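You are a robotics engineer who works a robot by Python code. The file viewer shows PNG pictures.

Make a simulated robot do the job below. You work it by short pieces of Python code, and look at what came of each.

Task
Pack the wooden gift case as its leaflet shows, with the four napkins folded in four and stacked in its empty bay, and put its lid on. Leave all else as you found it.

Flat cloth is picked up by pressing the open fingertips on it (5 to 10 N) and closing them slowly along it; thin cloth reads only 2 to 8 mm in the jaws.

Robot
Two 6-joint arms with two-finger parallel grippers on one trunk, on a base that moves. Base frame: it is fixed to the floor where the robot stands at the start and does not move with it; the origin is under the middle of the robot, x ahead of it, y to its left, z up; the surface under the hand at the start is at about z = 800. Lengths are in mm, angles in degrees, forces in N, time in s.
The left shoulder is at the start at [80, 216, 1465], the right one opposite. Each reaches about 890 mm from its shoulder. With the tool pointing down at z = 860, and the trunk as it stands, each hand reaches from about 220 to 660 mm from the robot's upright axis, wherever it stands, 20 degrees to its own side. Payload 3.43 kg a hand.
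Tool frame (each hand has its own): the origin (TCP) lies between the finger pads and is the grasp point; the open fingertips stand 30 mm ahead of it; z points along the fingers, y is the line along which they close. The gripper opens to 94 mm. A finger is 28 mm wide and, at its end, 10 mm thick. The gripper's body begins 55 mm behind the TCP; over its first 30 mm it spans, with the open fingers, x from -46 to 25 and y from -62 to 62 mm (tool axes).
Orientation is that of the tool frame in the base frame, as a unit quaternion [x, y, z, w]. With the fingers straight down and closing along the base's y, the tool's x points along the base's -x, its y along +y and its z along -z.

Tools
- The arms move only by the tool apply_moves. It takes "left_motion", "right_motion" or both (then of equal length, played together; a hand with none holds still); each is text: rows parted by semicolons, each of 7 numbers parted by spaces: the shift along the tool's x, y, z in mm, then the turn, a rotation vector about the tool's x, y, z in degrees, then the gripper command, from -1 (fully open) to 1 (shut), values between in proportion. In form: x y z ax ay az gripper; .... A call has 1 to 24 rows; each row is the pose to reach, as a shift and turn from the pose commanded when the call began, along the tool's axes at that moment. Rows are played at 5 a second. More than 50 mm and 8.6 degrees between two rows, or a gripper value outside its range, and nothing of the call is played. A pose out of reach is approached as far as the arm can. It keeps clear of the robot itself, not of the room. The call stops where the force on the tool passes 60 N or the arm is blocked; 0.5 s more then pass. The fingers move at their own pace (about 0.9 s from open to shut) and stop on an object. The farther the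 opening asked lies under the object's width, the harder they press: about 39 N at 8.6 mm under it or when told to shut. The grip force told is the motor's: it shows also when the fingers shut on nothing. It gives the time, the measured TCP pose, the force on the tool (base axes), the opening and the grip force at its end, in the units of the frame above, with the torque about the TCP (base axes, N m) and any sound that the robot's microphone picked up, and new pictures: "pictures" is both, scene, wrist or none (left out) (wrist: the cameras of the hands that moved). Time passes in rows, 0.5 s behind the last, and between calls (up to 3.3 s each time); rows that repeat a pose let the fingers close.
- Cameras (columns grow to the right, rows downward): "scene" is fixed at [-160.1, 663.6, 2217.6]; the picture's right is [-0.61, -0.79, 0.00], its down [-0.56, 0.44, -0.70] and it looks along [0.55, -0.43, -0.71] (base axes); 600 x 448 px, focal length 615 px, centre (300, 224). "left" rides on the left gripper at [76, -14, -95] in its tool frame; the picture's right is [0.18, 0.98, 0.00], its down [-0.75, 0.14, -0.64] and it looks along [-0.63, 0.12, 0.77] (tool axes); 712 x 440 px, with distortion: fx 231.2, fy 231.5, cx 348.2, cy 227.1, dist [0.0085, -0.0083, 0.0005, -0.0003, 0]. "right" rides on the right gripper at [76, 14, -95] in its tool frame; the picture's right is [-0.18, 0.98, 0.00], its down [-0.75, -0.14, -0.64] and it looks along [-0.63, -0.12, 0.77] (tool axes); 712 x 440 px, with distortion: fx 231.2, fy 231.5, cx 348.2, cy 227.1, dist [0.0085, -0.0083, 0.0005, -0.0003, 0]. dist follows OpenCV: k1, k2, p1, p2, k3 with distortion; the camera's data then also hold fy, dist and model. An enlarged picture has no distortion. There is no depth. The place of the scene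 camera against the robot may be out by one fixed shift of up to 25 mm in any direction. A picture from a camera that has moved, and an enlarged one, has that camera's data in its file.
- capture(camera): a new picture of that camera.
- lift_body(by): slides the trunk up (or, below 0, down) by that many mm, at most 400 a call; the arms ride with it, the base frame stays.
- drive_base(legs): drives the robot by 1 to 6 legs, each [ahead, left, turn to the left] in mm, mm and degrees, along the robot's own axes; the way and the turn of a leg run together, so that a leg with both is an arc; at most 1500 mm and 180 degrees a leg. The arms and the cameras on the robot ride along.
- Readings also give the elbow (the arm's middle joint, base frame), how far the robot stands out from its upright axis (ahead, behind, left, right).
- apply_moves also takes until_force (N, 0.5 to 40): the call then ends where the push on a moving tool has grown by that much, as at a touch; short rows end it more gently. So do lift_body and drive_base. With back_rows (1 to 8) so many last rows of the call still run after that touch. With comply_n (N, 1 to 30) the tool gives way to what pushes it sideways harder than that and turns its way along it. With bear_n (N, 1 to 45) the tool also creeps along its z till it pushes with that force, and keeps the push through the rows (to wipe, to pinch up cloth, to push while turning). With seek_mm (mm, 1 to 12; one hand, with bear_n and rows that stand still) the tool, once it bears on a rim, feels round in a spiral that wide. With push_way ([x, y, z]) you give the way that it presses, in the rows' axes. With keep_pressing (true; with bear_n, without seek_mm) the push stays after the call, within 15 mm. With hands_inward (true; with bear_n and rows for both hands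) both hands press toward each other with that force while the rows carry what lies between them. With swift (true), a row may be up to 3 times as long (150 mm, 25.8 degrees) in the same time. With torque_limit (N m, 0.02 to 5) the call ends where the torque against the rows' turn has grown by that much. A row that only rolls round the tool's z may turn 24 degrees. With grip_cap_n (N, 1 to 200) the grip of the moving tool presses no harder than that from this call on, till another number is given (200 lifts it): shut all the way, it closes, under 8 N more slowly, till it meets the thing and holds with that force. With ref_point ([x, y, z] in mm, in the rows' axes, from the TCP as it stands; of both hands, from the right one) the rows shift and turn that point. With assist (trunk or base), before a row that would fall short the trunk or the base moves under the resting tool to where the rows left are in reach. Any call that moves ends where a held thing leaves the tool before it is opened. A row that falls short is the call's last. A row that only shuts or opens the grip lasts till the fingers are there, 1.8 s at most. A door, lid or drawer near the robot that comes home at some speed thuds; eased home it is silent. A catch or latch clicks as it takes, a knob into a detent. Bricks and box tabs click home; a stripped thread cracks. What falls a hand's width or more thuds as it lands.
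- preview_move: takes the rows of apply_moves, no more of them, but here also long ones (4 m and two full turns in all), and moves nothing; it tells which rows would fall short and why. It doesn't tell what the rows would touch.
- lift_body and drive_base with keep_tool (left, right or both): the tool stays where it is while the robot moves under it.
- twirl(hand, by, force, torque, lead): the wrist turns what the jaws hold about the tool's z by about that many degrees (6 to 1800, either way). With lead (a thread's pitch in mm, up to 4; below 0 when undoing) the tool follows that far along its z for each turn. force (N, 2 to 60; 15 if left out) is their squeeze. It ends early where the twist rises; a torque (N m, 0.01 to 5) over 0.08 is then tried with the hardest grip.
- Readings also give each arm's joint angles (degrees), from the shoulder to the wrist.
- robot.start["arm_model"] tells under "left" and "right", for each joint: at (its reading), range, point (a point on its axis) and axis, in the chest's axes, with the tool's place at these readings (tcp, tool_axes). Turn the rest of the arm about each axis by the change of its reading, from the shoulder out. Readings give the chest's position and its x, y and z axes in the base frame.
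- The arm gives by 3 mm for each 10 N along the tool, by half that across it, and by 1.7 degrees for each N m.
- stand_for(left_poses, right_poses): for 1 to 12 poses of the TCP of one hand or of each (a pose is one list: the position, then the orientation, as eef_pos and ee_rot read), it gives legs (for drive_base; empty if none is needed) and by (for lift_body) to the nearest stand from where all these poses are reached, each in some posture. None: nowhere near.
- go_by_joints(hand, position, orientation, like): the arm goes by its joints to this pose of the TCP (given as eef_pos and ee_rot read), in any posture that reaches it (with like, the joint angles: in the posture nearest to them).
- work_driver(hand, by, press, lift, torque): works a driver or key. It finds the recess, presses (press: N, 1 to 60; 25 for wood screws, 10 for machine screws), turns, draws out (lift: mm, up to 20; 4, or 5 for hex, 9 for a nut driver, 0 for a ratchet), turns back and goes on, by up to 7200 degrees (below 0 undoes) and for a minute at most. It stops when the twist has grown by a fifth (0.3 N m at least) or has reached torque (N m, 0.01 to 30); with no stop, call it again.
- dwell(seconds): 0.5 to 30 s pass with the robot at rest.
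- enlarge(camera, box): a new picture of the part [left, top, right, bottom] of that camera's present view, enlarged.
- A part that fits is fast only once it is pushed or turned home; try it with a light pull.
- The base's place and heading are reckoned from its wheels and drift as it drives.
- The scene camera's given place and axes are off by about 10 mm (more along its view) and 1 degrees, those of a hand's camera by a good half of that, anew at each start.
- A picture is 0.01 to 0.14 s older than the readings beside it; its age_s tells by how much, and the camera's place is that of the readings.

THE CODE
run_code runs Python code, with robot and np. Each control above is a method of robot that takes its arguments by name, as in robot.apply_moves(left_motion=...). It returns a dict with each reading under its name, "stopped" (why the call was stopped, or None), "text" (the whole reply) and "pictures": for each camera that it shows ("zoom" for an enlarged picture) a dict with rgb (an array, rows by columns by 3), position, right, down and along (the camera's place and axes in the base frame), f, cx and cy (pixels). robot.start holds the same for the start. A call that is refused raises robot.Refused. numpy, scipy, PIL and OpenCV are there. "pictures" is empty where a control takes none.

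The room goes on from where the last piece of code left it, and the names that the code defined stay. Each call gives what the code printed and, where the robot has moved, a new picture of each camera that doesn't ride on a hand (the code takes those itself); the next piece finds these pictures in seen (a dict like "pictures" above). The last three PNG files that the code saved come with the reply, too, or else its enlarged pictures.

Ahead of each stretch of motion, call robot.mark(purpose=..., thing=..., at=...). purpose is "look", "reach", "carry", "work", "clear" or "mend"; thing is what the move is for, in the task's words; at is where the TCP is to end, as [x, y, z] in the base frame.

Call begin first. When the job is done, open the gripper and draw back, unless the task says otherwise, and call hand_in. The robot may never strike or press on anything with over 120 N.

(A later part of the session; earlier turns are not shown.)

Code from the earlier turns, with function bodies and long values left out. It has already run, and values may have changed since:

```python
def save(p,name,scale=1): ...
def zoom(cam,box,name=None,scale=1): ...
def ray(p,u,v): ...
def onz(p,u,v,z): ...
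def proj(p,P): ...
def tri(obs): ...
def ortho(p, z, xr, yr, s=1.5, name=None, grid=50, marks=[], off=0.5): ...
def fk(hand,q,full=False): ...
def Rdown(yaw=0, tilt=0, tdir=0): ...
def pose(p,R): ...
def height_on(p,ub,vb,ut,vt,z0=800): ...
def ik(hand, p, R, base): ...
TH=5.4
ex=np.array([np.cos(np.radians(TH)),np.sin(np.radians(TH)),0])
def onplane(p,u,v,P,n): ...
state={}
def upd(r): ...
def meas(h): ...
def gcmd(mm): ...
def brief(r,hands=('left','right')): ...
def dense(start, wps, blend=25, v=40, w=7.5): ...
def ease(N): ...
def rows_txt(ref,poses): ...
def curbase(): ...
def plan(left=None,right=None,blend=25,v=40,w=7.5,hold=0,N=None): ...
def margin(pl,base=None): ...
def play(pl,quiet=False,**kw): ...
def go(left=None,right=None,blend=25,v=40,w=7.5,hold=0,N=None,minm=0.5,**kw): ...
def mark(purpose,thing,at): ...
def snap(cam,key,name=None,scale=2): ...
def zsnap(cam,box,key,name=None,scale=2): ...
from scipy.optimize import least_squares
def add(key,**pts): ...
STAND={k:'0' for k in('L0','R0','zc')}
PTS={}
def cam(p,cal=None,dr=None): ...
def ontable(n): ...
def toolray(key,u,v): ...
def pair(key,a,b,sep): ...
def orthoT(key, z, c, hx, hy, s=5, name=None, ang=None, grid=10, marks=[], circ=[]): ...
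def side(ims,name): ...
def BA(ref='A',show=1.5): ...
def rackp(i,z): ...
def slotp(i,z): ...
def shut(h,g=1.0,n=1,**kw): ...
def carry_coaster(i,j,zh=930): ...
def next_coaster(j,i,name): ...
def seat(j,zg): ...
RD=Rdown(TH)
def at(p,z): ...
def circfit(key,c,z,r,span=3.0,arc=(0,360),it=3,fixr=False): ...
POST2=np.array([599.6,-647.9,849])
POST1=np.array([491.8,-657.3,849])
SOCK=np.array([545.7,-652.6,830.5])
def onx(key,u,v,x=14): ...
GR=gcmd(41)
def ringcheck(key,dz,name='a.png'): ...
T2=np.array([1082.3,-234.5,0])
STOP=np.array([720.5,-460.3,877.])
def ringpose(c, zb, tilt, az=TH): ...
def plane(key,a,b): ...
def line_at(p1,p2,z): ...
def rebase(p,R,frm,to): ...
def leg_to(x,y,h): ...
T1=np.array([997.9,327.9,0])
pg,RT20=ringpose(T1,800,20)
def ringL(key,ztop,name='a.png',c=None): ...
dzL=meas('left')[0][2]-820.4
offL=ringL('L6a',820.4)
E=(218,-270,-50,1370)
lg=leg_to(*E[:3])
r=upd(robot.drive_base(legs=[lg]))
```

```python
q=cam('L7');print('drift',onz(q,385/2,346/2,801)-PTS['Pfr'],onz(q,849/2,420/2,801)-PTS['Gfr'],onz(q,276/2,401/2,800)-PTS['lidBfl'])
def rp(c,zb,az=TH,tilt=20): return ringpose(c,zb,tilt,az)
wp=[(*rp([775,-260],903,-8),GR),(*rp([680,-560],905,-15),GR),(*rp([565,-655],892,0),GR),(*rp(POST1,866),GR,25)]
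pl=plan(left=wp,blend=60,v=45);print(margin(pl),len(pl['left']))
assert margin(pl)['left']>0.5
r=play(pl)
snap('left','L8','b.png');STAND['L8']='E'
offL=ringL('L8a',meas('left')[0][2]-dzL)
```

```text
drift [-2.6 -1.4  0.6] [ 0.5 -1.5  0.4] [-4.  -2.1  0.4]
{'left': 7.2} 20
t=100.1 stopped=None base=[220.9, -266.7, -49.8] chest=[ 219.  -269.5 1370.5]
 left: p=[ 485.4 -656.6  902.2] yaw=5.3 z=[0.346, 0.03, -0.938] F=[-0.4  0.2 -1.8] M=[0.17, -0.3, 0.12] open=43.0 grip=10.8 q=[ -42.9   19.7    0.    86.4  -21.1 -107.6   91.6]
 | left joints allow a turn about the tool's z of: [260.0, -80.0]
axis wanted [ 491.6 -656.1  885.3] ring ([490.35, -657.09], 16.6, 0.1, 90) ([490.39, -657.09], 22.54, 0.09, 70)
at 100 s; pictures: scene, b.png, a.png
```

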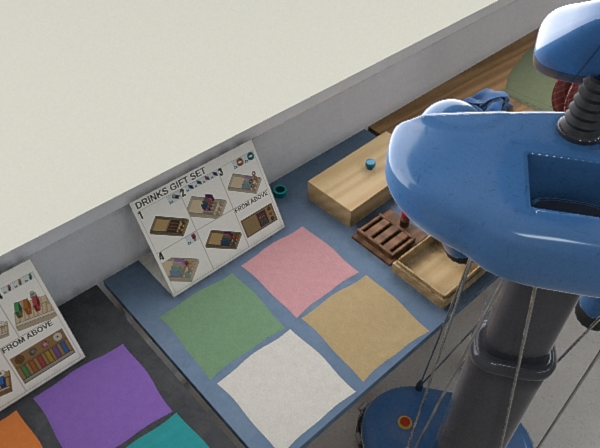

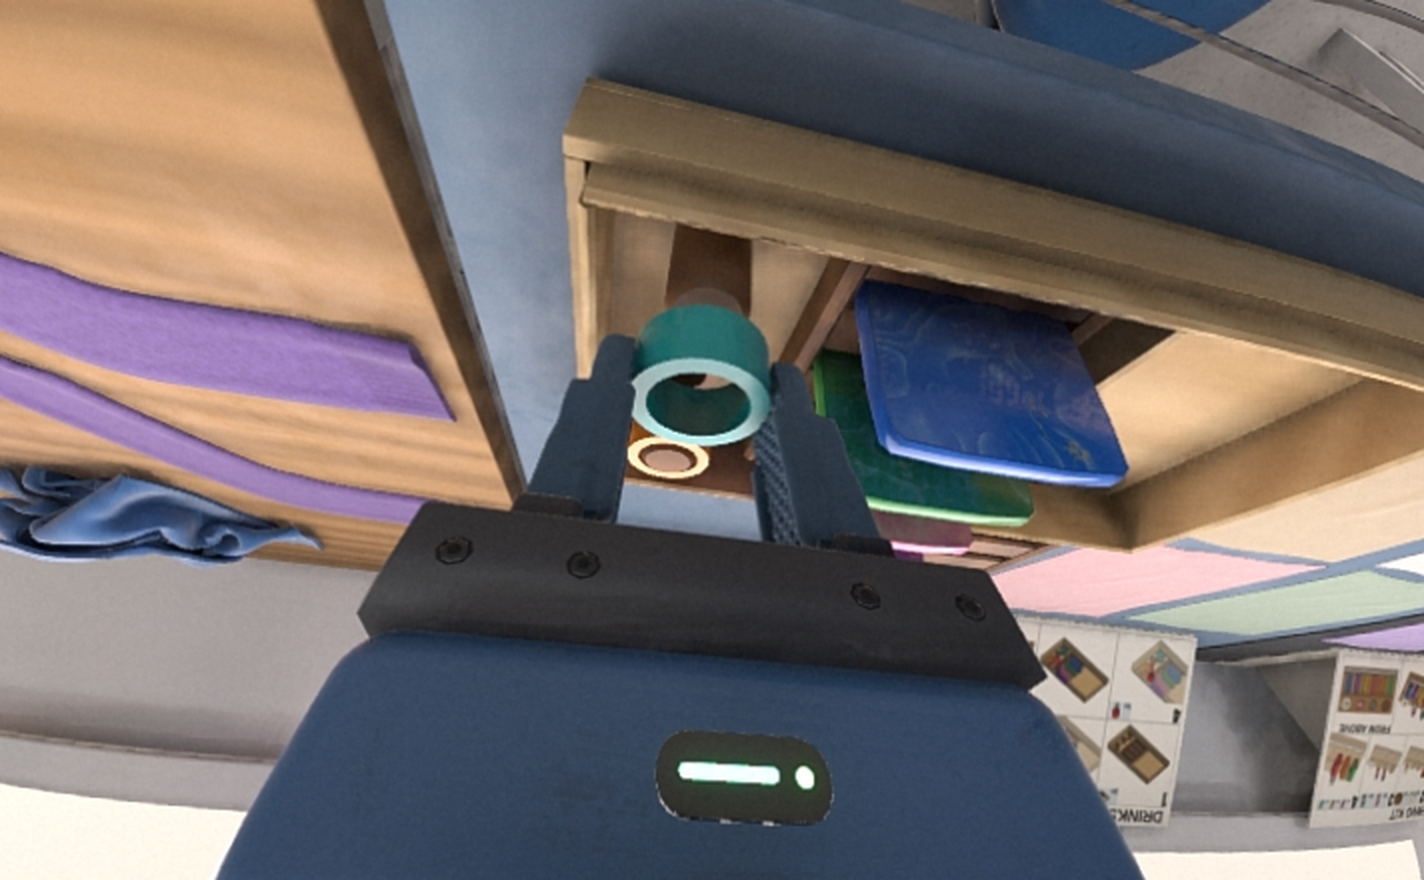

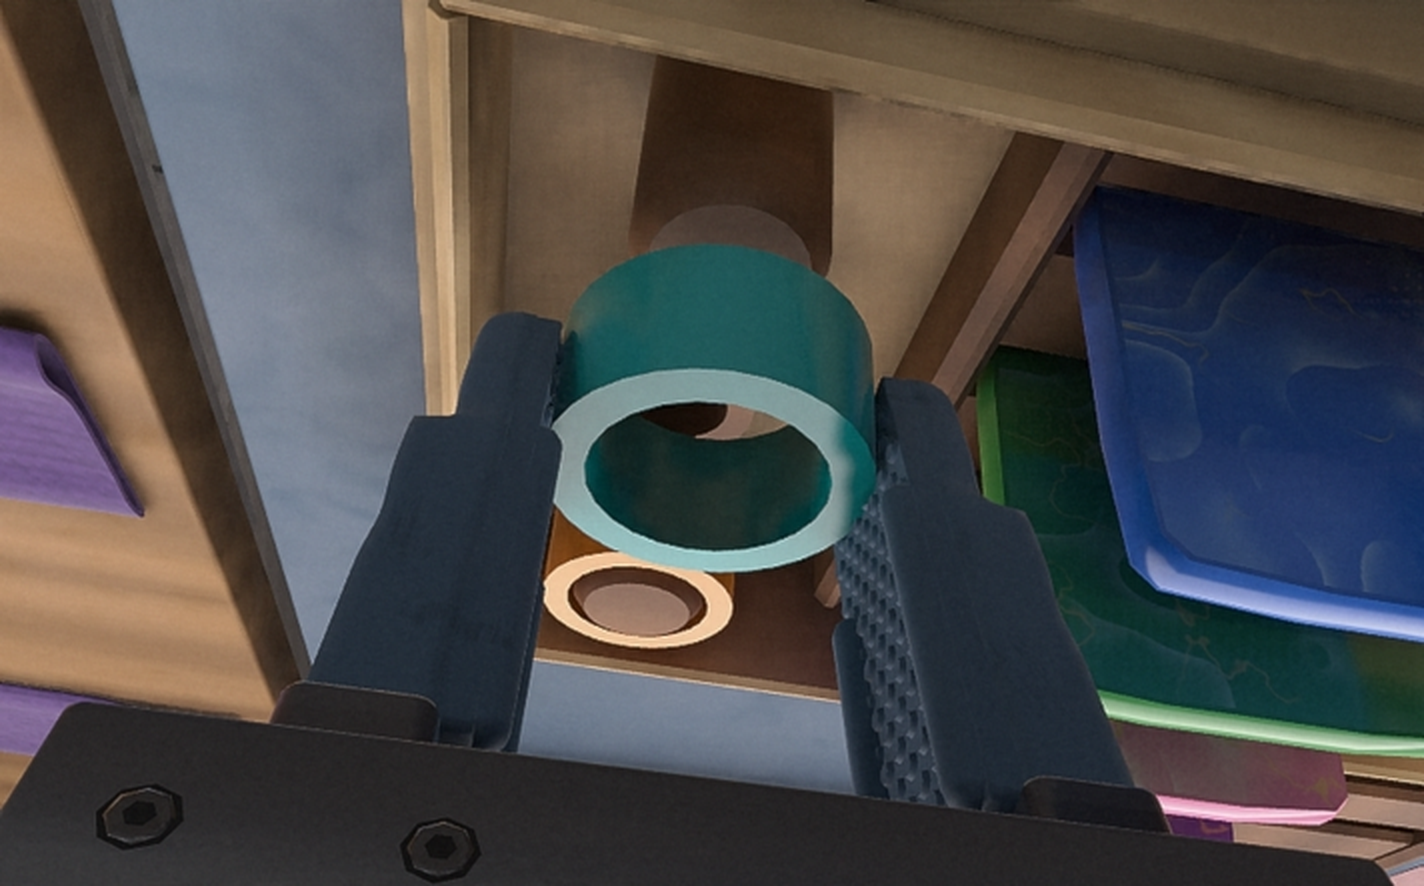

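```python
def circpts(key,uvs,z,r):
    q=cam(key);P=np.array([onz(q,u/2,v/2,z)[:2] for u,v in uvs])
    c0=P.mean(0)+ (P.mean(0)-q['position'][:2])/np.linalg.norm(P.mean(0)-q['position'][:2])*r*.5
    s=least_squares(lambda x:np.linalg.norm(P-x,axis=1)-r,c0);return s.x,np.abs(s.fun).max()
for z in(848,849,850):
    a=circpts('L8a',[(650,245),(665,224),(690,210),(727,204),(765,212),(793,232),(809,262)],z,12.6);print(z,a,circfit('L8a',a[0],z,12.6,span=1.2,arc=(110,255),fixr=True),circfit('L8a',POST2+[*(a[0]-POST1[:2]),0],z,12.6,span=1.5))
q=cam('L8a');print(onz(q,467/2,14/2,847.7),PTS['rimInr'])
orthoT('L8a',849,POST1,50,60,7,'a.png',circ=[(POST1,12.6)]);
```

```text
848 (array([ 489.4, -656.9]), np.float64(0.2017428229208864)) ([489.4, -656.67], 12.6, 0.1, 37) ([598.77, -647.27], 12.79, 0.17, 74)
849 (array([ 488.6, -657.1]), np.float64(0.2599048169596383)) ([488.6, -656.88], 12.6, 0.08, 37) ([597.34, -647.51], 12.92, 0.28, 84)
850 (array([ 487.8, -657.2]), np.float64(0.3168516575376312)) ([487.83, -657.09], 12.6, 0.09, 37) ([595.59, -647.81], 12.9, 0.33, 83)
[ 460.3 -698.3  847.7] [ 464.6 -697.5  848.1]
at 100 s; pictures: a.png
```

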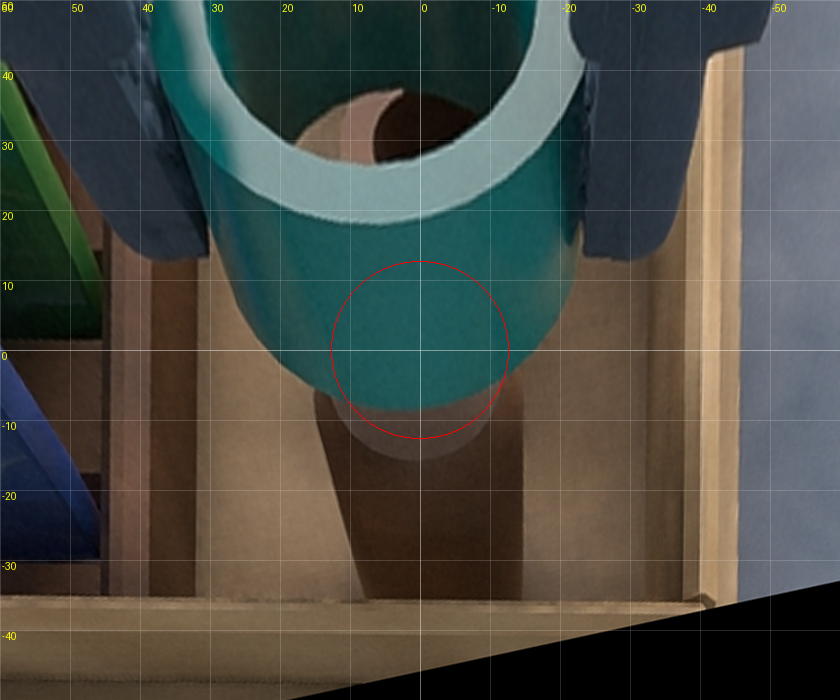

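```python
P1E=np.array([488.3,-657.0,849]);print(offL)
r=go(left=[(at(P1E,889)-offL,RT20,GR),(at(P1E,859.5)-offL,RT20,GR)],v=6,blend=3,until_force=6)
zsnap('left',[250,100,450,290],'L9a','a.png');STAND['L9a']='E'
if not r['stopped']:
    mark('clear','teal ring',at(P1E,905));shut('left',gcmd(50))
    zsnap('left',[250,100,450,290],'L10a','b.png');STAND['L10a']='E'
```

```text
[ 5.  -0.5  0. ]
t=102.5 stopped=None base=[220.9, -266.7, -49.8] chest=[ 219.1 -269.4 1370.5]
 left: p=[ 483.6 -656.7  859.5] yaw=5.3 z=[0.338, 0.035, -0.941] F=[-1.4 -0.4  0.7] M=[-0.13, 0.14, -0.11] open=43.0 grip=11.1 q=[ -42.9   19.2    0.    79.6  -20.  -101.1   94.3]
 | left joints allow a turn about the tool's z of: [260.0, -70.0]
t=103.0 stopped=None base=[220.9, -266.7, -49.8] chest=[ 219.1 -269.4 1370.5]
 left: p=[ 483.6 -656.9  859.2] yaw=5.3 z=[0.338, 0.035, -0.941] F=[-0.8  0.3  0.4] M=[-0.22, 0.19, -0.14] open=50.1 grip=0.1 q=[ -42.9   19.2    0.    79.5  -20.  -101.    94.3]
 | left joints allow a turn about the tool's z of: [260.0, -70.0]
at 103 s; pictures: scene, a.png, b.png
```

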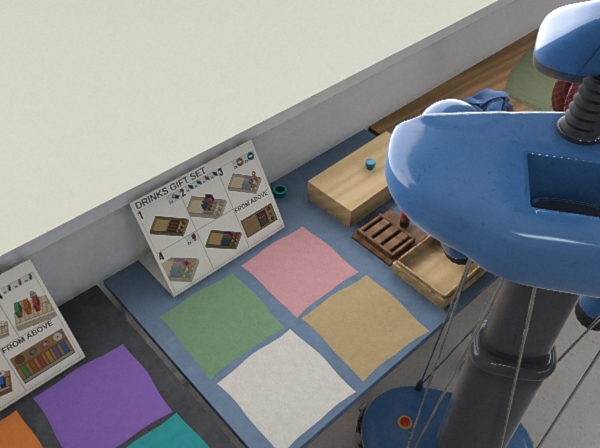

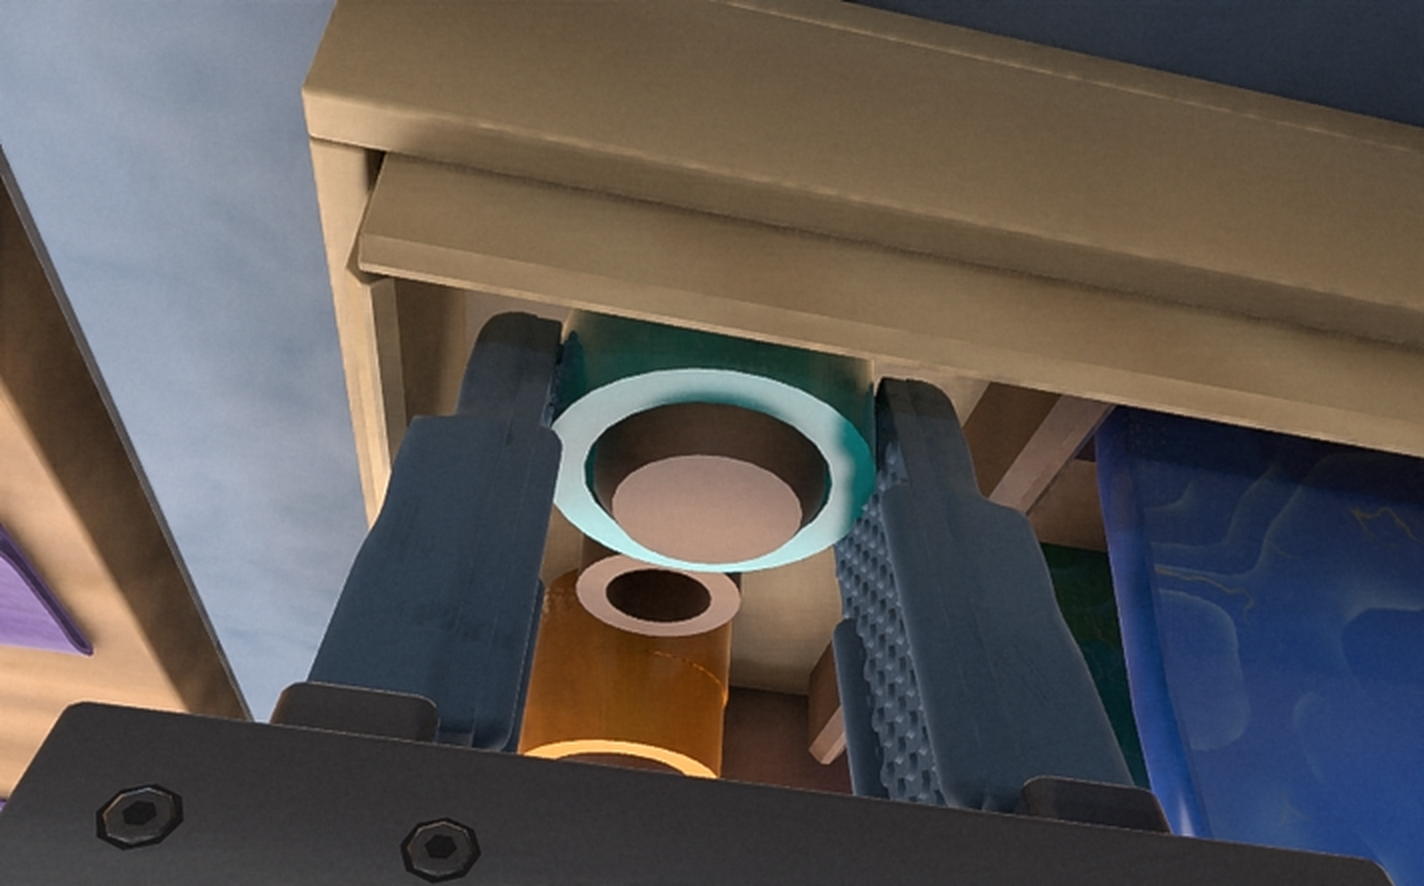

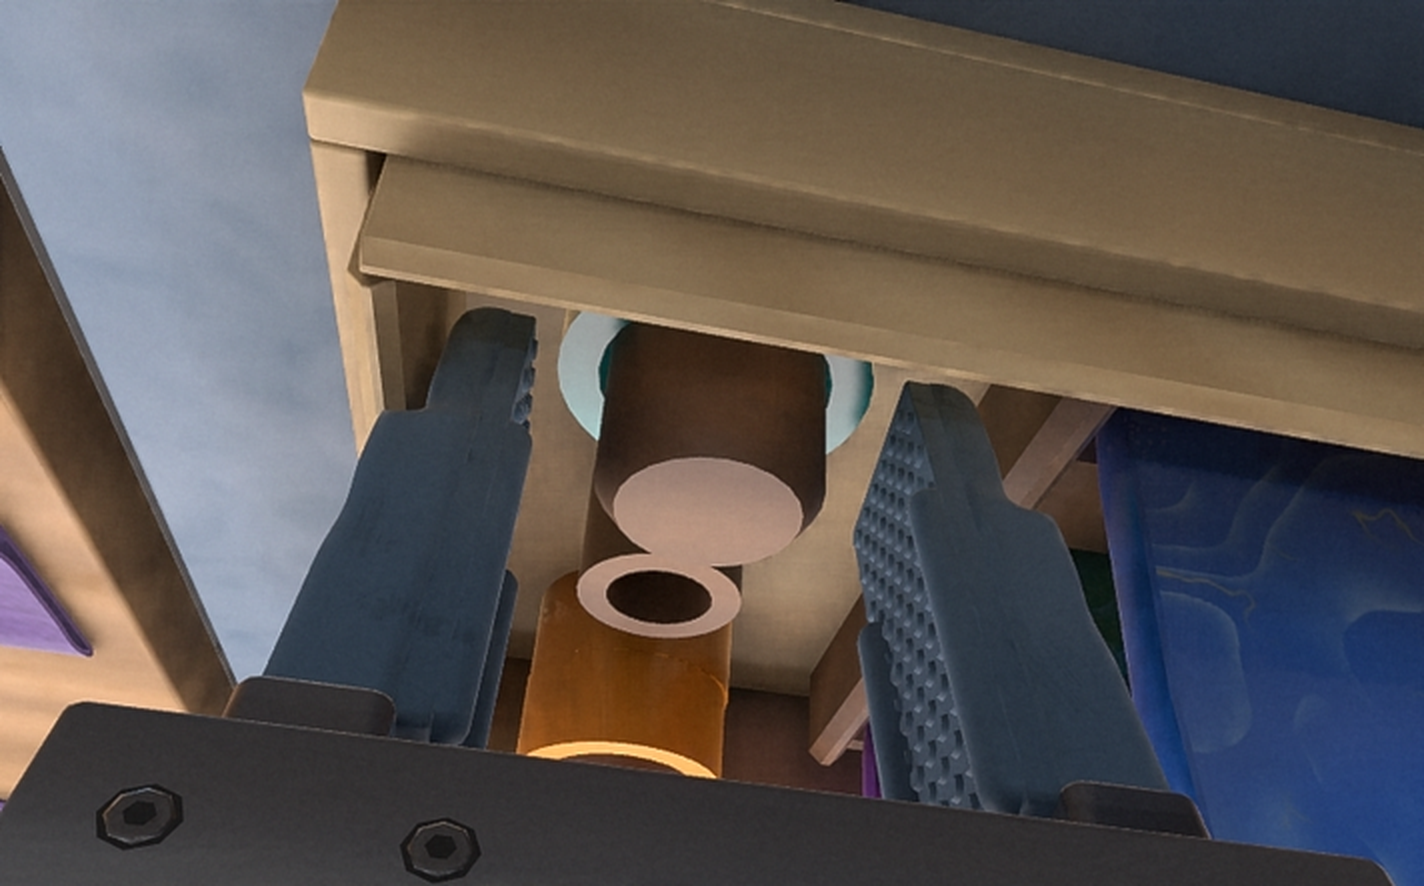

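```python
T2E=T2+[-3.5,-2,0];g=gcmd(60)
mark('reach','teal ring',rp(T2E,800)[0])
wp=[(at(P1E,890)-offL,RT20,gcmd(50),25),(at(P1E,912)-offL,RT20,gcmd(50)),(*rp([565,-655],895,0),g),(*rp([690,-540],905,-12),g),(*rp([820,-290],900,-2),g),(*rp(T2E-130*ex,880),g),(*rp(T2E-30*ex,842),g,30)]
pl=plan(left=wp,blend=50,v=45);print(margin(pl),len(pl['left']))
assert margin(pl)['left']>0.5
r=play(pl)
snap('left','L11','b.png');STAND['L11']='E'
o=ringL('L11a',820.4,c=T2E)
```

```text
{'left': 6.1} 22
t=107.9 stopped=None base=[220.9, -266.7, -49.8] chest=[ 219.  -269.4 1370.5]
 left: p=[1040.6 -237.3  875.7] yaw=5.6 z=[0.34, 0.029, -0.94] F=[0.2 0.3 0.2] M=[-0.23, 0.15, -0.14] open=60.0 grip=0.1 q=[ 43.9  31.2   0.   63.5  -3.7 -75.1  11.7]
 | left joints allow a turn about the tool's z of: [180.0, -160.0]
axis wanted [1078.8 -236.5    0. ] ring ([1079.84, -237.17], 16.6, 0.09, 90) ([1079.81, -237.18], 22.49, 0.1, 90)
at 108 s; pictures: scene, b.png, a.png
```

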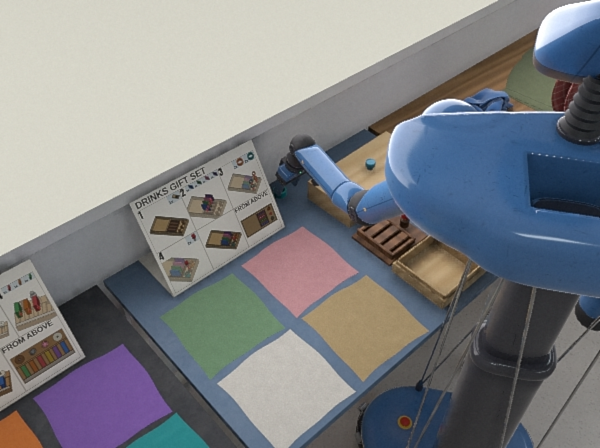

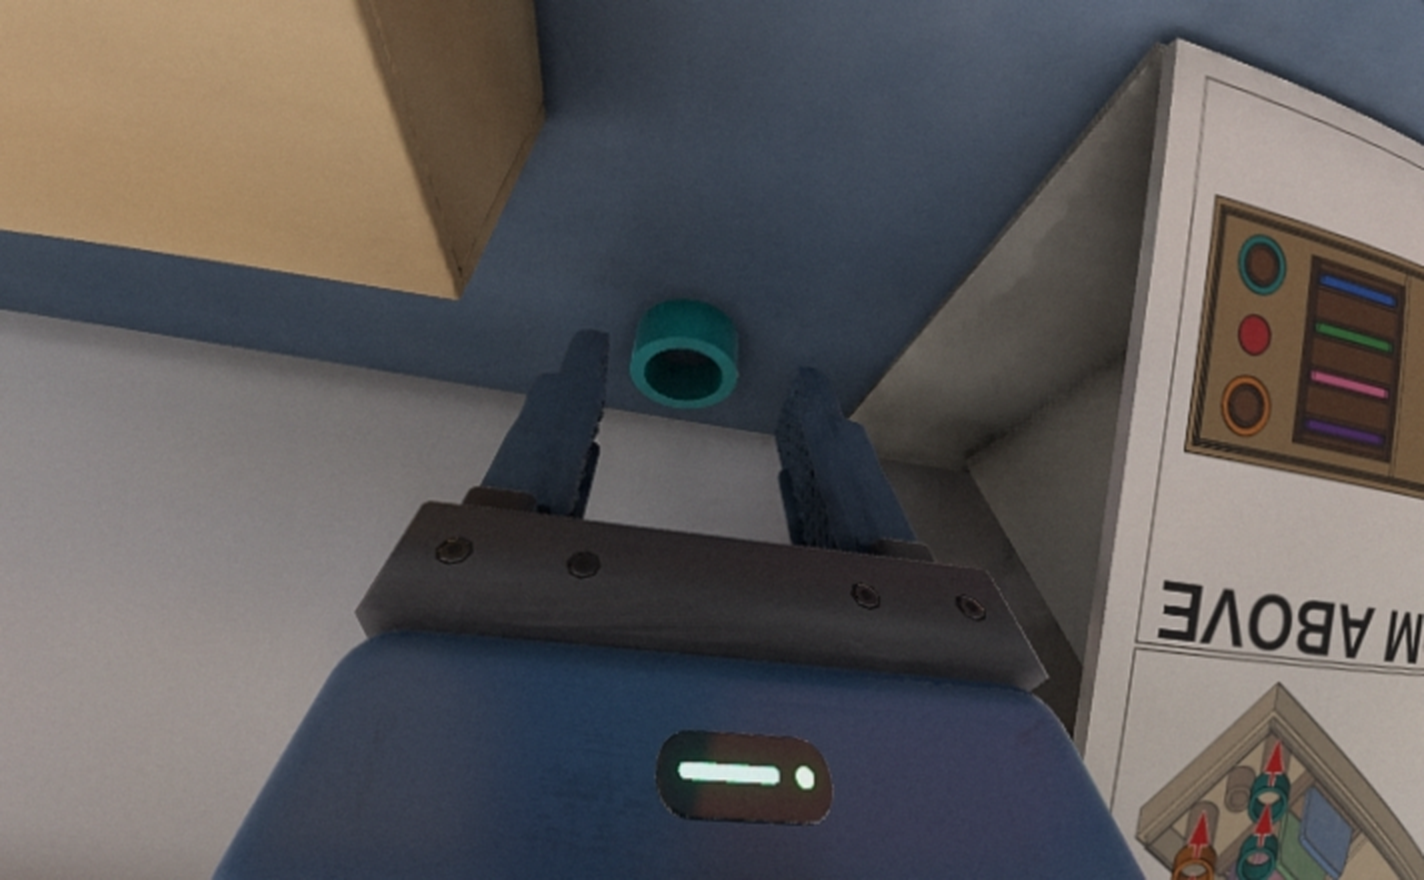

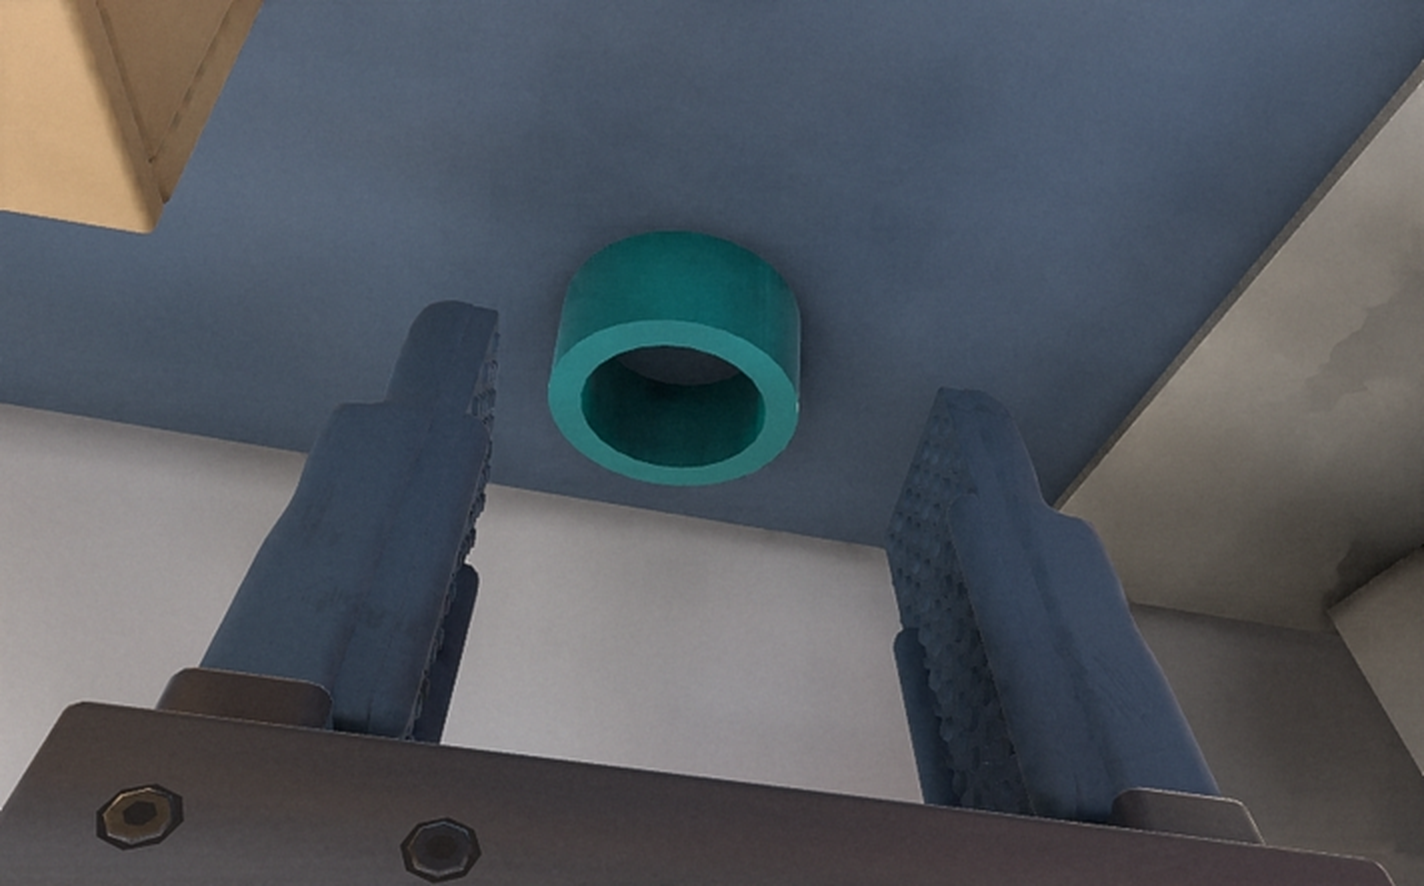

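```python
T2E=np.array([1079.3,-236.9,0])
r=go(left=[(*rp(T2E,800),g)],v=14)
o=ringL('L12a',820.4);t,R=meas('left');err=t+o-(t+18*R.as_matrix()[:,2]);print(err[:2])
assert np.linalg.norm(err[:2])<3
r=shut('left',GR,n=3,grip_cap_n=10)
dzL=meas('left')[0][2]-820.4
offL=ringL('L13a',820.4);print(offL,dzL)
```

```text
t=109.3 stopped=None base=[220.9, -266.7, -49.8] chest=[ 219.6 -269.4 1370.5]
 left: p=[1073.8 -237.9  835.8] yaw=5.6 z=[0.342, 0.034, -0.939] F=[ 0.4 -1.2 -0.1] M=[-0.18, 0.2, -0.12] open=60.0 grip=0.1 q=[ 44.1  40.7   0.   39.4  -4.5 -60.4  12.7]
 | left joints allow a turn about the tool's z of: [180.0, -160.0]
axis wanted [1079.9 -237.3  818.9] ring ([1079.72, -237.26], 16.57, 0.09, 90) ([1079.67, -237.26], 22.42, 0.09, 88)
[-0.2  0. ]
t=111.4 stopped=None base=[220.9, -266.7, -49.8] chest=[ 219.1 -269.3 1370.5]
 left: p=[1073.9 -237.8  836.1] yaw=5.1 z=[0.341, 0.033, -0.939] F=[-0.8  0.4  0.8] M=[-0.31, 0.1, -0.16] open=43.0 grip=10.6 q=[ 44.1  40.8   0.   39.2  -4.3 -60.2  12.1]
 | left joints allow a turn about the tool's z of: [180.0, -160.0]
axis wanted [1080.  -237.2  819.2] ring ([1079.63, -238.33], 16.53, 0.1, 90) ([1079.64, -238.36], 22.45, 0.1, 82)
[ 5.7 -0.5  0. ] 15.700000000000045
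at 111 s; pictures: scene, a.png
```

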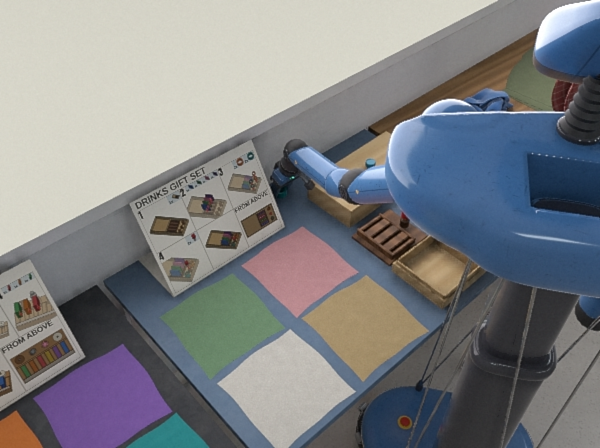

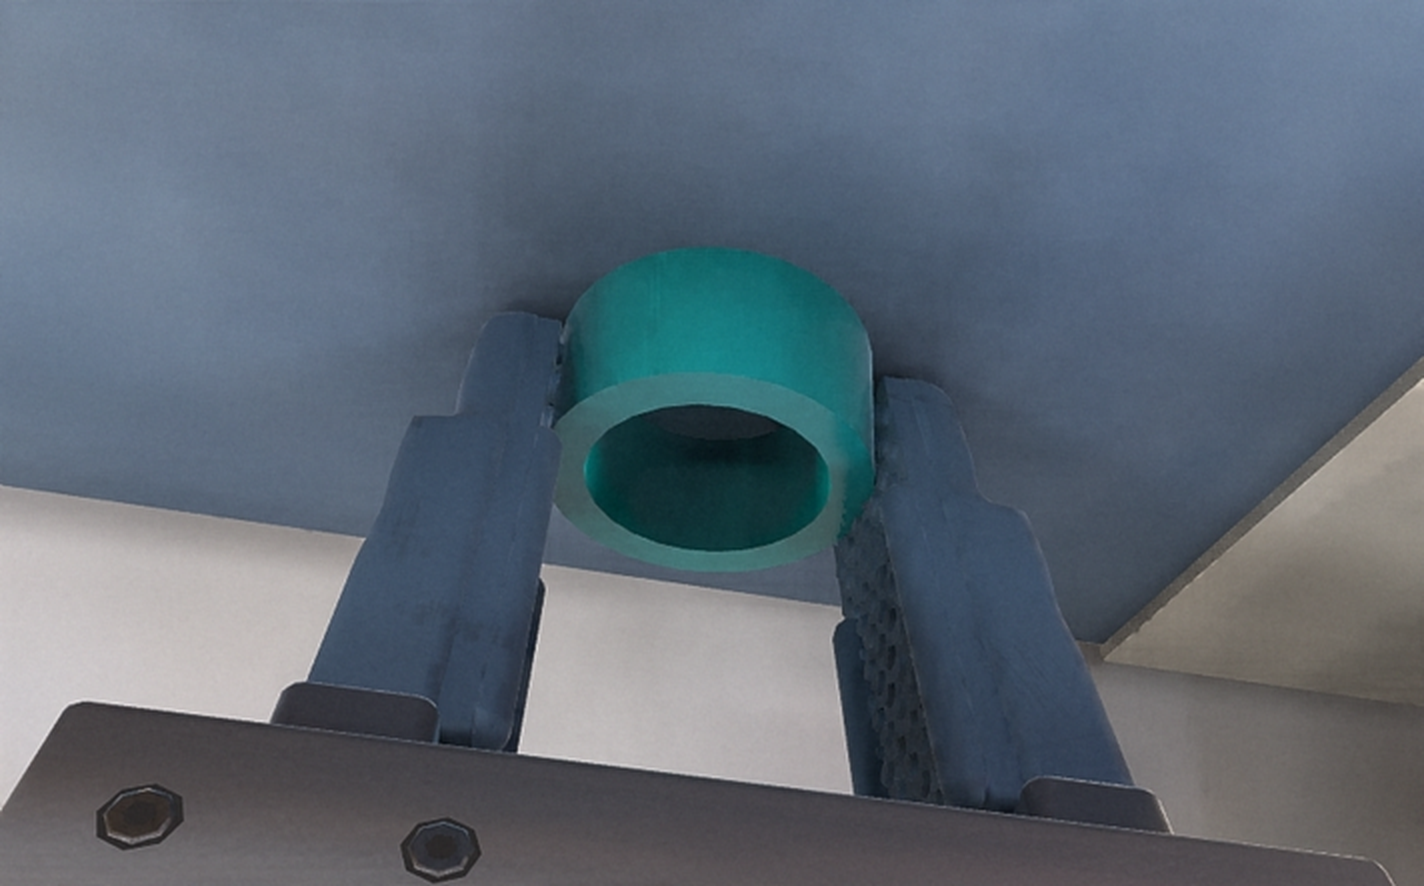

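```python
mark('carry','teal ring',at(P1E,862)-offL)
wp=[(*rp(T2E-14*ex,842),GR,20),(*rp(T2E-130*ex,885),GR),(*rp([820,-290],903,-2),GR),(*rp([690,-540],906,-12),GR),(*rp([565,-655],892,0),GR),(at(P1E,905)-offL,RT20,GR,30),(at(P1E,894)-offL,RT20,GR,12)]
pl=plan(left=wp,blend=50,v=45);print(margin(pl),len(pl['left']))
assert margin(pl)['left']>0.5
r=play(pl)
offL=ringL('L14a',meas('left')[0][2]-dzL);print(offL)
print(circfit('L14a',P1E,849.4,12.6,span=1.5,arc=(130,240),fixr=True))
```

```text
{'left': 6.8} 23
t=116.5 stopped=None base=[220.9, -266.7, -49.8] chest=[ 219.4 -269.4 1370.5]
 left: p=[ 484.3 -658.7  894.9] yaw=5.7 z=[0.336, 0.034, -0.941] F=[-0.2  1.1 -0.2] M=[-0.35, 0.13, -0.02] open=43.0 grip=10.1 q=[ -42.8   20.     0.    84.8  -20.4 -106.6   92.5]
 | left joints allow a turn about the tool's z of: [260.0, -80.0]
axis wanted [ 490.3 -658.1  878. ] ring ([489.85, -659.08], 16.42, 0.09, 85) ([489.9, -659.07], 22.27, 0.09, 80)
[ 5.6 -0.4  0. ]
([487.42, -657.28], 12.6, 0.36, 19)
at 116 s; pictures: scene, a.png
```

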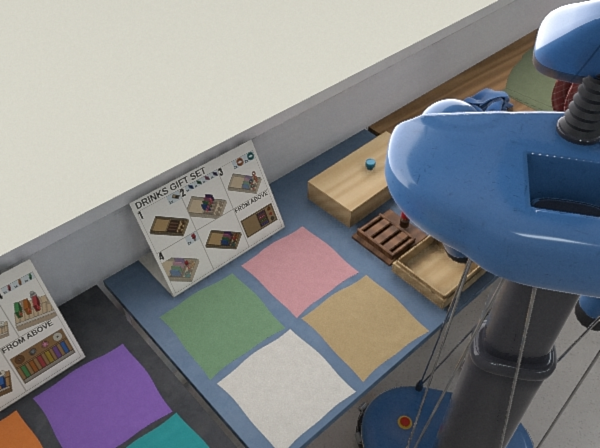

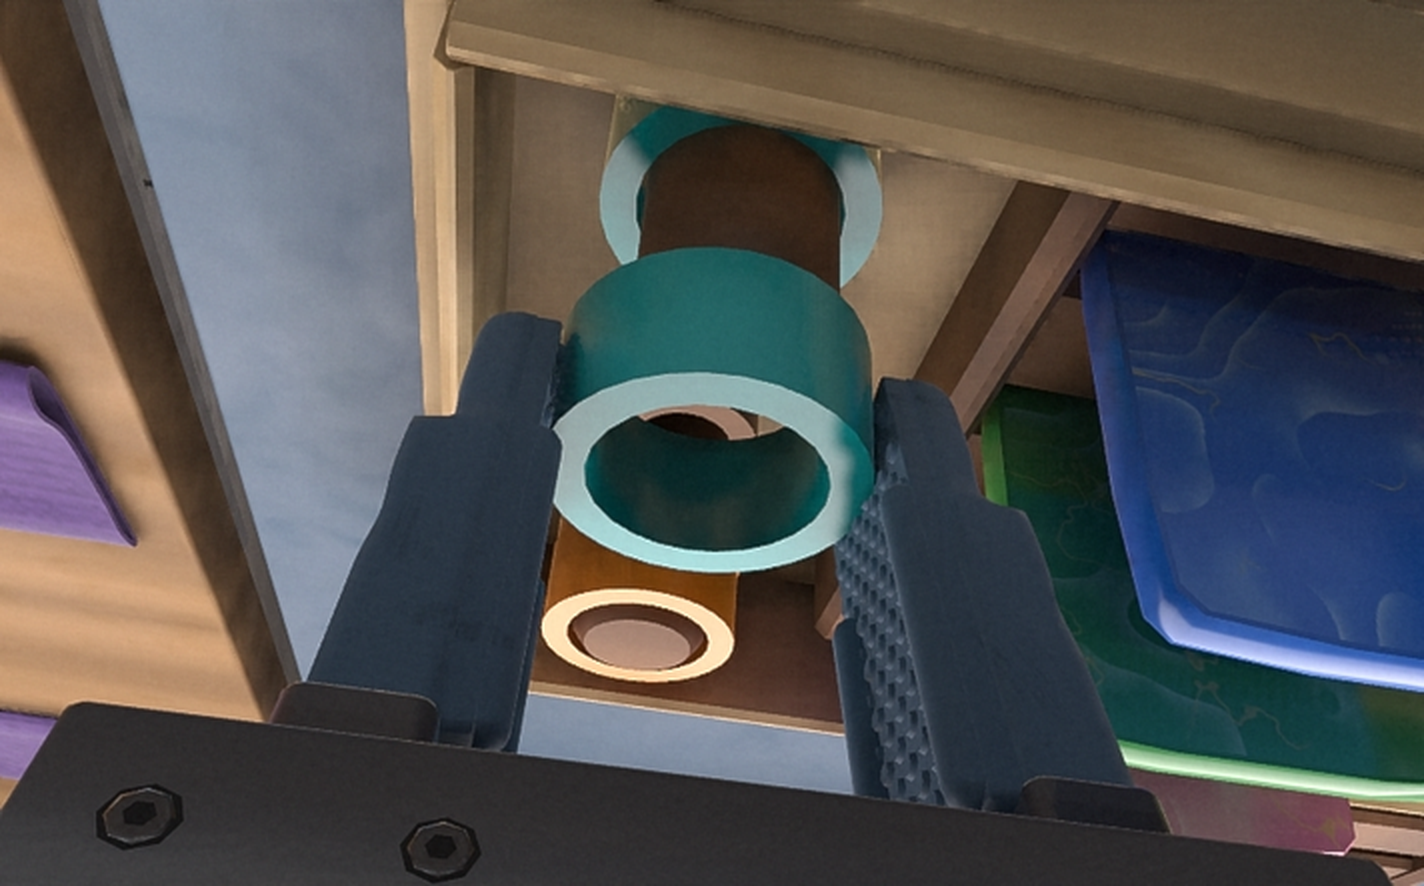

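```python
r=go(left=[(at(P1E,889)-offL,RT20,GR),(at(P1E,862.3)-offL,RT20,GR)],v=6,blend=3,until_force=6)
assert meas('left')[0][2]<866
mark('clear','teal ring',at(P1E,917));shut('left',gcmd(50))
r=upd(robot.lift_body(by=55));brief(r,['left'])
zsnap('left',[250,80,450,290],'L15a','a.png');STAND['L15a']='E'
print(circfit('L15a',P1E,845.5,22.5),circfit('L15a',P1E,849.4,12.6,span=1.5))
SOCKE=SOCK+[-3.4,0.3,0]
for k in('L10a','L15a'): print(circfit(k,SOCKE,830.5,9.6,span=2))
```

```text
t=118.3 stopped=None base=[220.9, -266.7, -49.8] chest=[ 219.  -269.1 1370.5]
 left: p=[ 482.8 -657.1  863.2] yaw=5.4 z=[0.344, 0.032, -0.939] F=[ 0.5 -0.7  2.9] M=[0.42, 0.21, 0.12] open=43.0 grip=10.7 q=[ -43.2   19.3    0.    80.   -20.4 -101.5   94.3]
 | left joints allow a turn about the tool's z of: [260.0, -70.0]
t=119.1 stopped=None base=[220.9, -266.7, -49.8] chest=[ 219.2 -269.7 1370.4]
 left: p=[ 482.8 -657.3  861.5] yaw=5.4 z=[0.344, 0.034, -0.939] F=[-0.2 -0.7  0.1] M=[0.23, 0.23, -0.03] open=50.1 grip=0.1 q=[ -43.2   19.3    0.    79.8  -20.4 -101.4   94.4]
 | left joints allow a turn about the tool's z of: [260.0, -70.0]
t=120.3 stopped=None base=[220.9, -266.7, -49.8] chest=[ 219.1 -269.6 1425.6]
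 left: p=[ 482.8 -656.5  916.2] yaw=5.4 z=[0.344, 0.034, -0.939] F=[-1.3 -0.7  0.6] M=[0.17, -0.09, -0.21] open=50.1 grip=0.0 q=[ -43.2   19.2    0.    79.9  -20.4 -101.3   94.4]
([490.68, -657.16], 22.76, 0.09, 90) ([488.24, -657.18], 12.52, 0.09, 88)
([543.39, -652.16], 9.67, 0.09, 90)
([543.21, -652.34], 9.62, 0.1, 90)
at 120 s; pictures: scene, a.png
```

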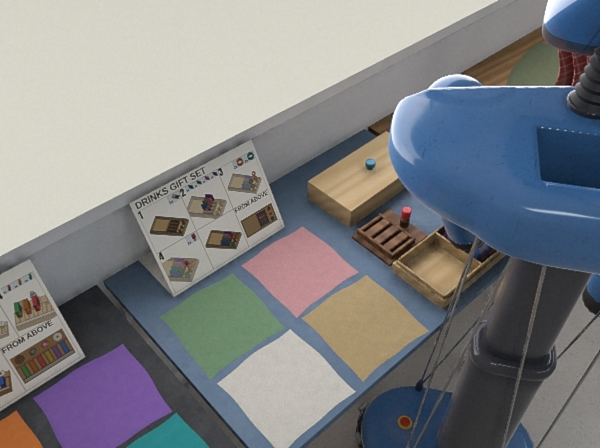

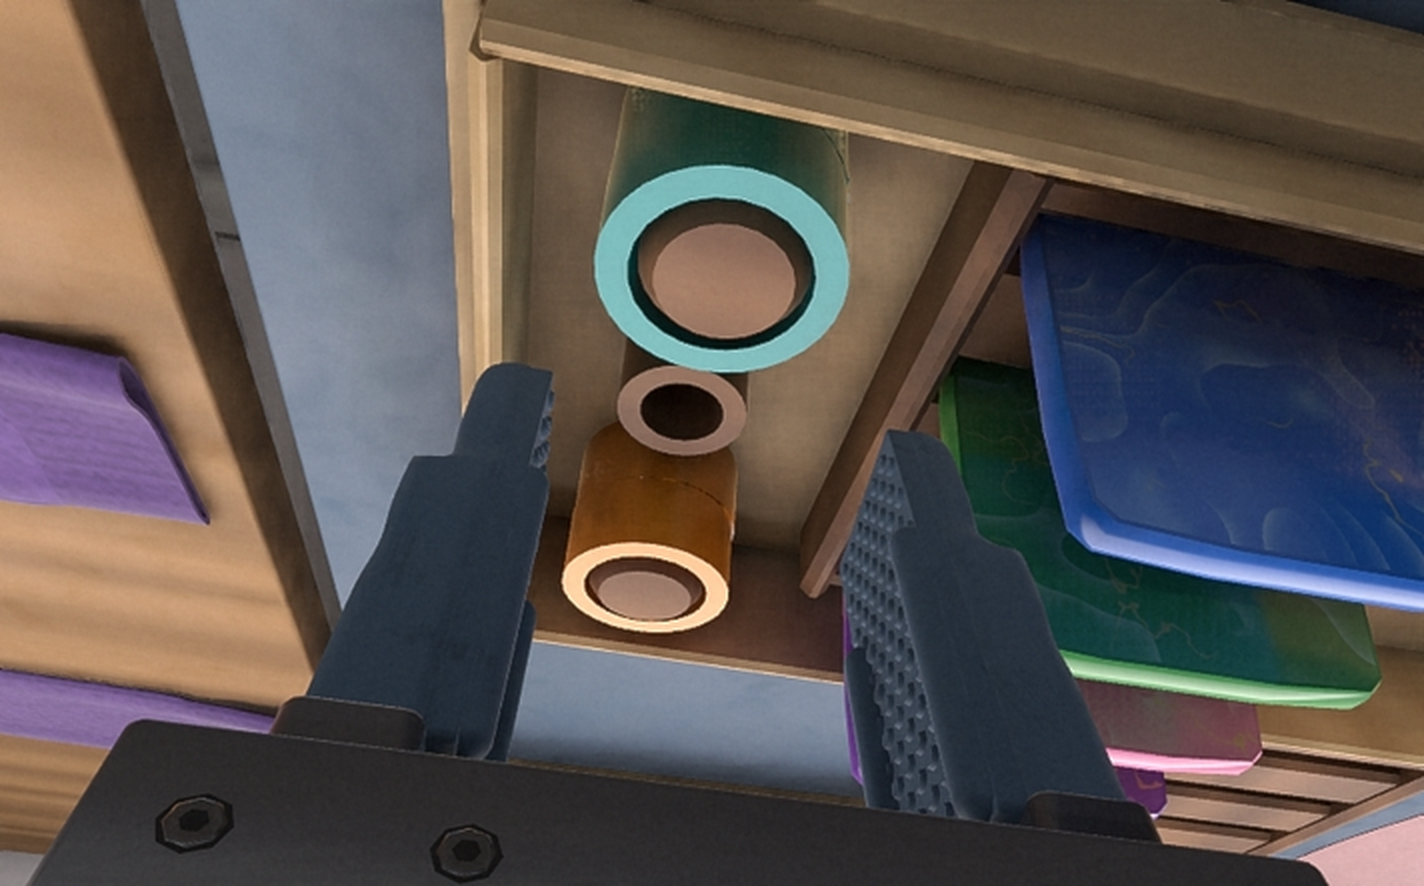

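```python
STE=STOP+[-3.2,-0.8,0];g=gcmd(48)
mark('reach','red stopper',at(STE,878))
r=go(left=[([600,-640,932],Rdown(TH,10,TH),g),(at(STE,930),RD,g),(at(STE,922),RD,g,20)],blend=50)
zsnap('left',[250,80,450,290],'L16a','a.png');STAND['L16a']='E'
for z in(875,877,879): print(z,circfit('L16a',STE,z,13,span=4,it=4),circfit('L16a',STE,z-3,15,span=2,arc=(-90,90)))
```

```text
t=122.8 stopped=None base=[220.9, -266.7, -49.8] chest=[ 219.3 -269.4 1425.6]
 left: p=[ 717.1 -461.1  922.5] yaw=5.0 z=[0.002, 0.0, -1.0] F=[ 0.1 -2.4 -1.7] M=[0.31, 0.0, 0.06] open=50.1 grip=0.1 q=[   5.7    6.2    0.   100.9    0.  -107.1   48.9]
 | left joints allow a turn about the tool's z of: [220.0, -120.0]
875 ([717.48, -459.5], 13.42, 0.1, 69) ([718.97, -459.04], 13.75, 0.09, 45)
877 ([716.42, -459.85], 13.25, 0.1, 69) ([717.94, -459.37], 13.56, 0.1, 45)
879 ([715.37, -460.17], 13.08, 0.1, 69) ([716.89, -459.7], 13.38, 0.09, 45)
at 123 s; pictures: scene, a.png
```

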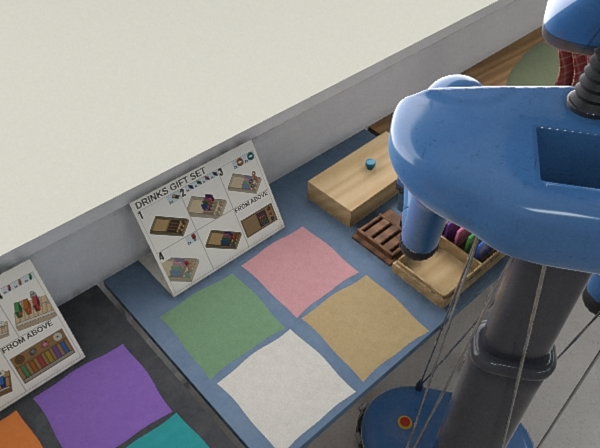

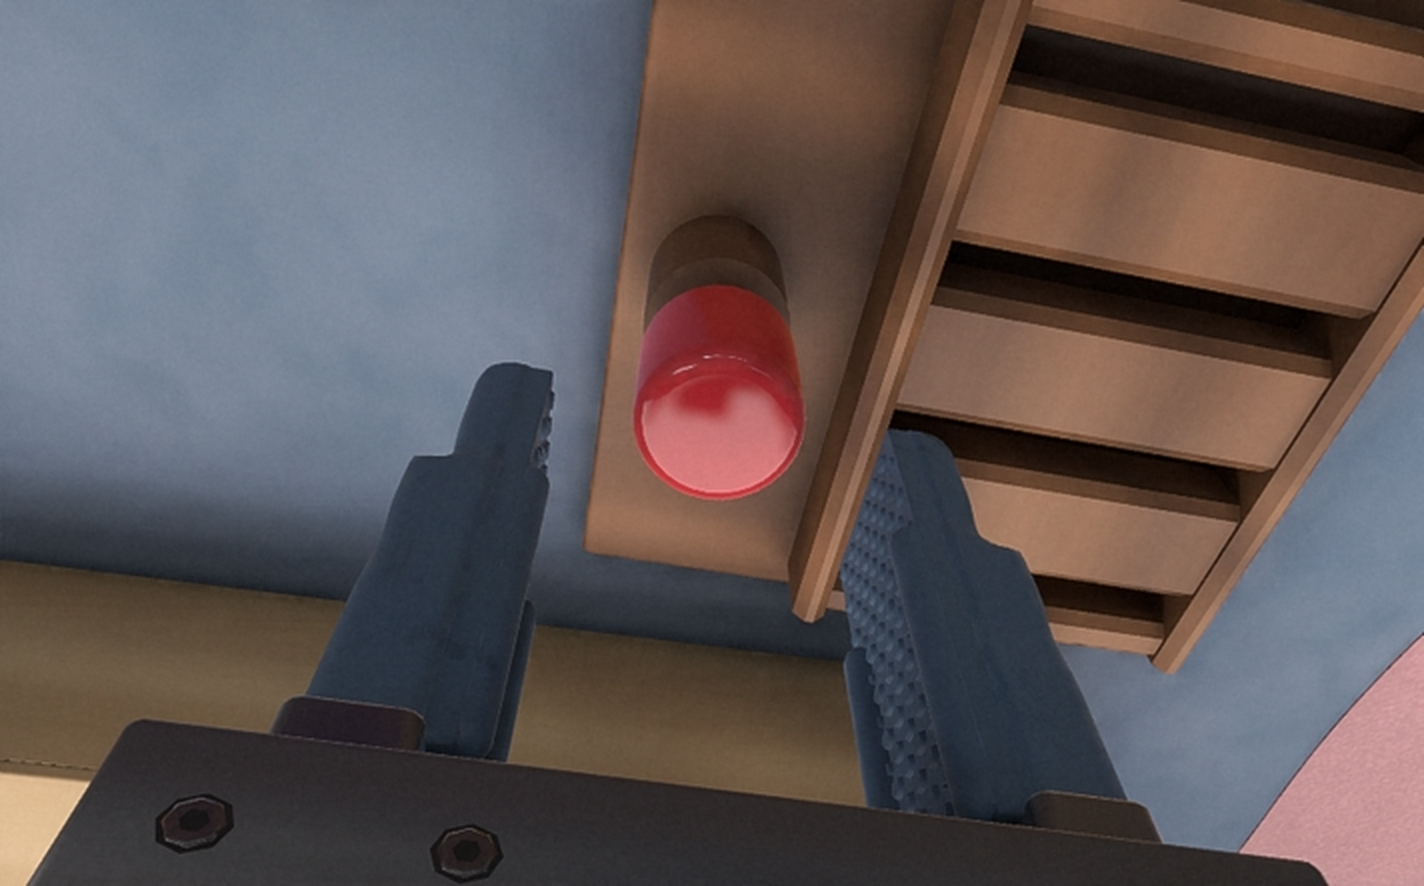

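```python
STE=np.array([716.6,-459.6,877])
r=go(left=[(at(STE,879),RD,gcmd(44))],v=14)
r=shut('left',gcmd(25),n=3,grip_cap_n=12)
zsnap('left',[280,130,420,290],'L17a','a.png');STAND['L17a']='E'
t,R=meas('left');print(t,circfit('L17a',t,877,12,span=2,arc=(-90,90)))
```

```text
t=124.3 stopped=None base=[220.9, -266.7, -49.8] chest=[ 219.2 -269.4 1425.6]
 left: p=[ 716.6 -460.8  879.2] yaw=5.6 z=[-0.0, 0.002, -1.0] F=[-0.5 -1.8 -0.6] M=[0.35, 0.02, 0.03] open=44.2 grip=0.1 q=[  5.7   5.4   0.   94.1  -0.1 -99.6  49.5]
 | left joints allow a turn about the tool's z of: [220.0, -120.0]
t=126.2 stopped=None base=[220.9, -266.7, -49.8] chest=[ 219.2 -269.3 1425.6]
 left: p=[ 716.9 -459.9  878.9] yaw=5.6 z=[-0.006, -0.004, -1.0] F=[-0.2 -1.6 -0.9] M=[0.28, -0.01, -0.04] open=29.0 grip=10.6 q=[  6.    5.4   0.   94.1   0.4 -99.5  49.2]
 | left joints allow a turn about the tool's z of: [220.0, -120.0]
[ 716.9 -459.9  878.9] ([717.32, -460.69], 11.83, 0.11, 39)
at 126 s; pictures: scene, a.png
```

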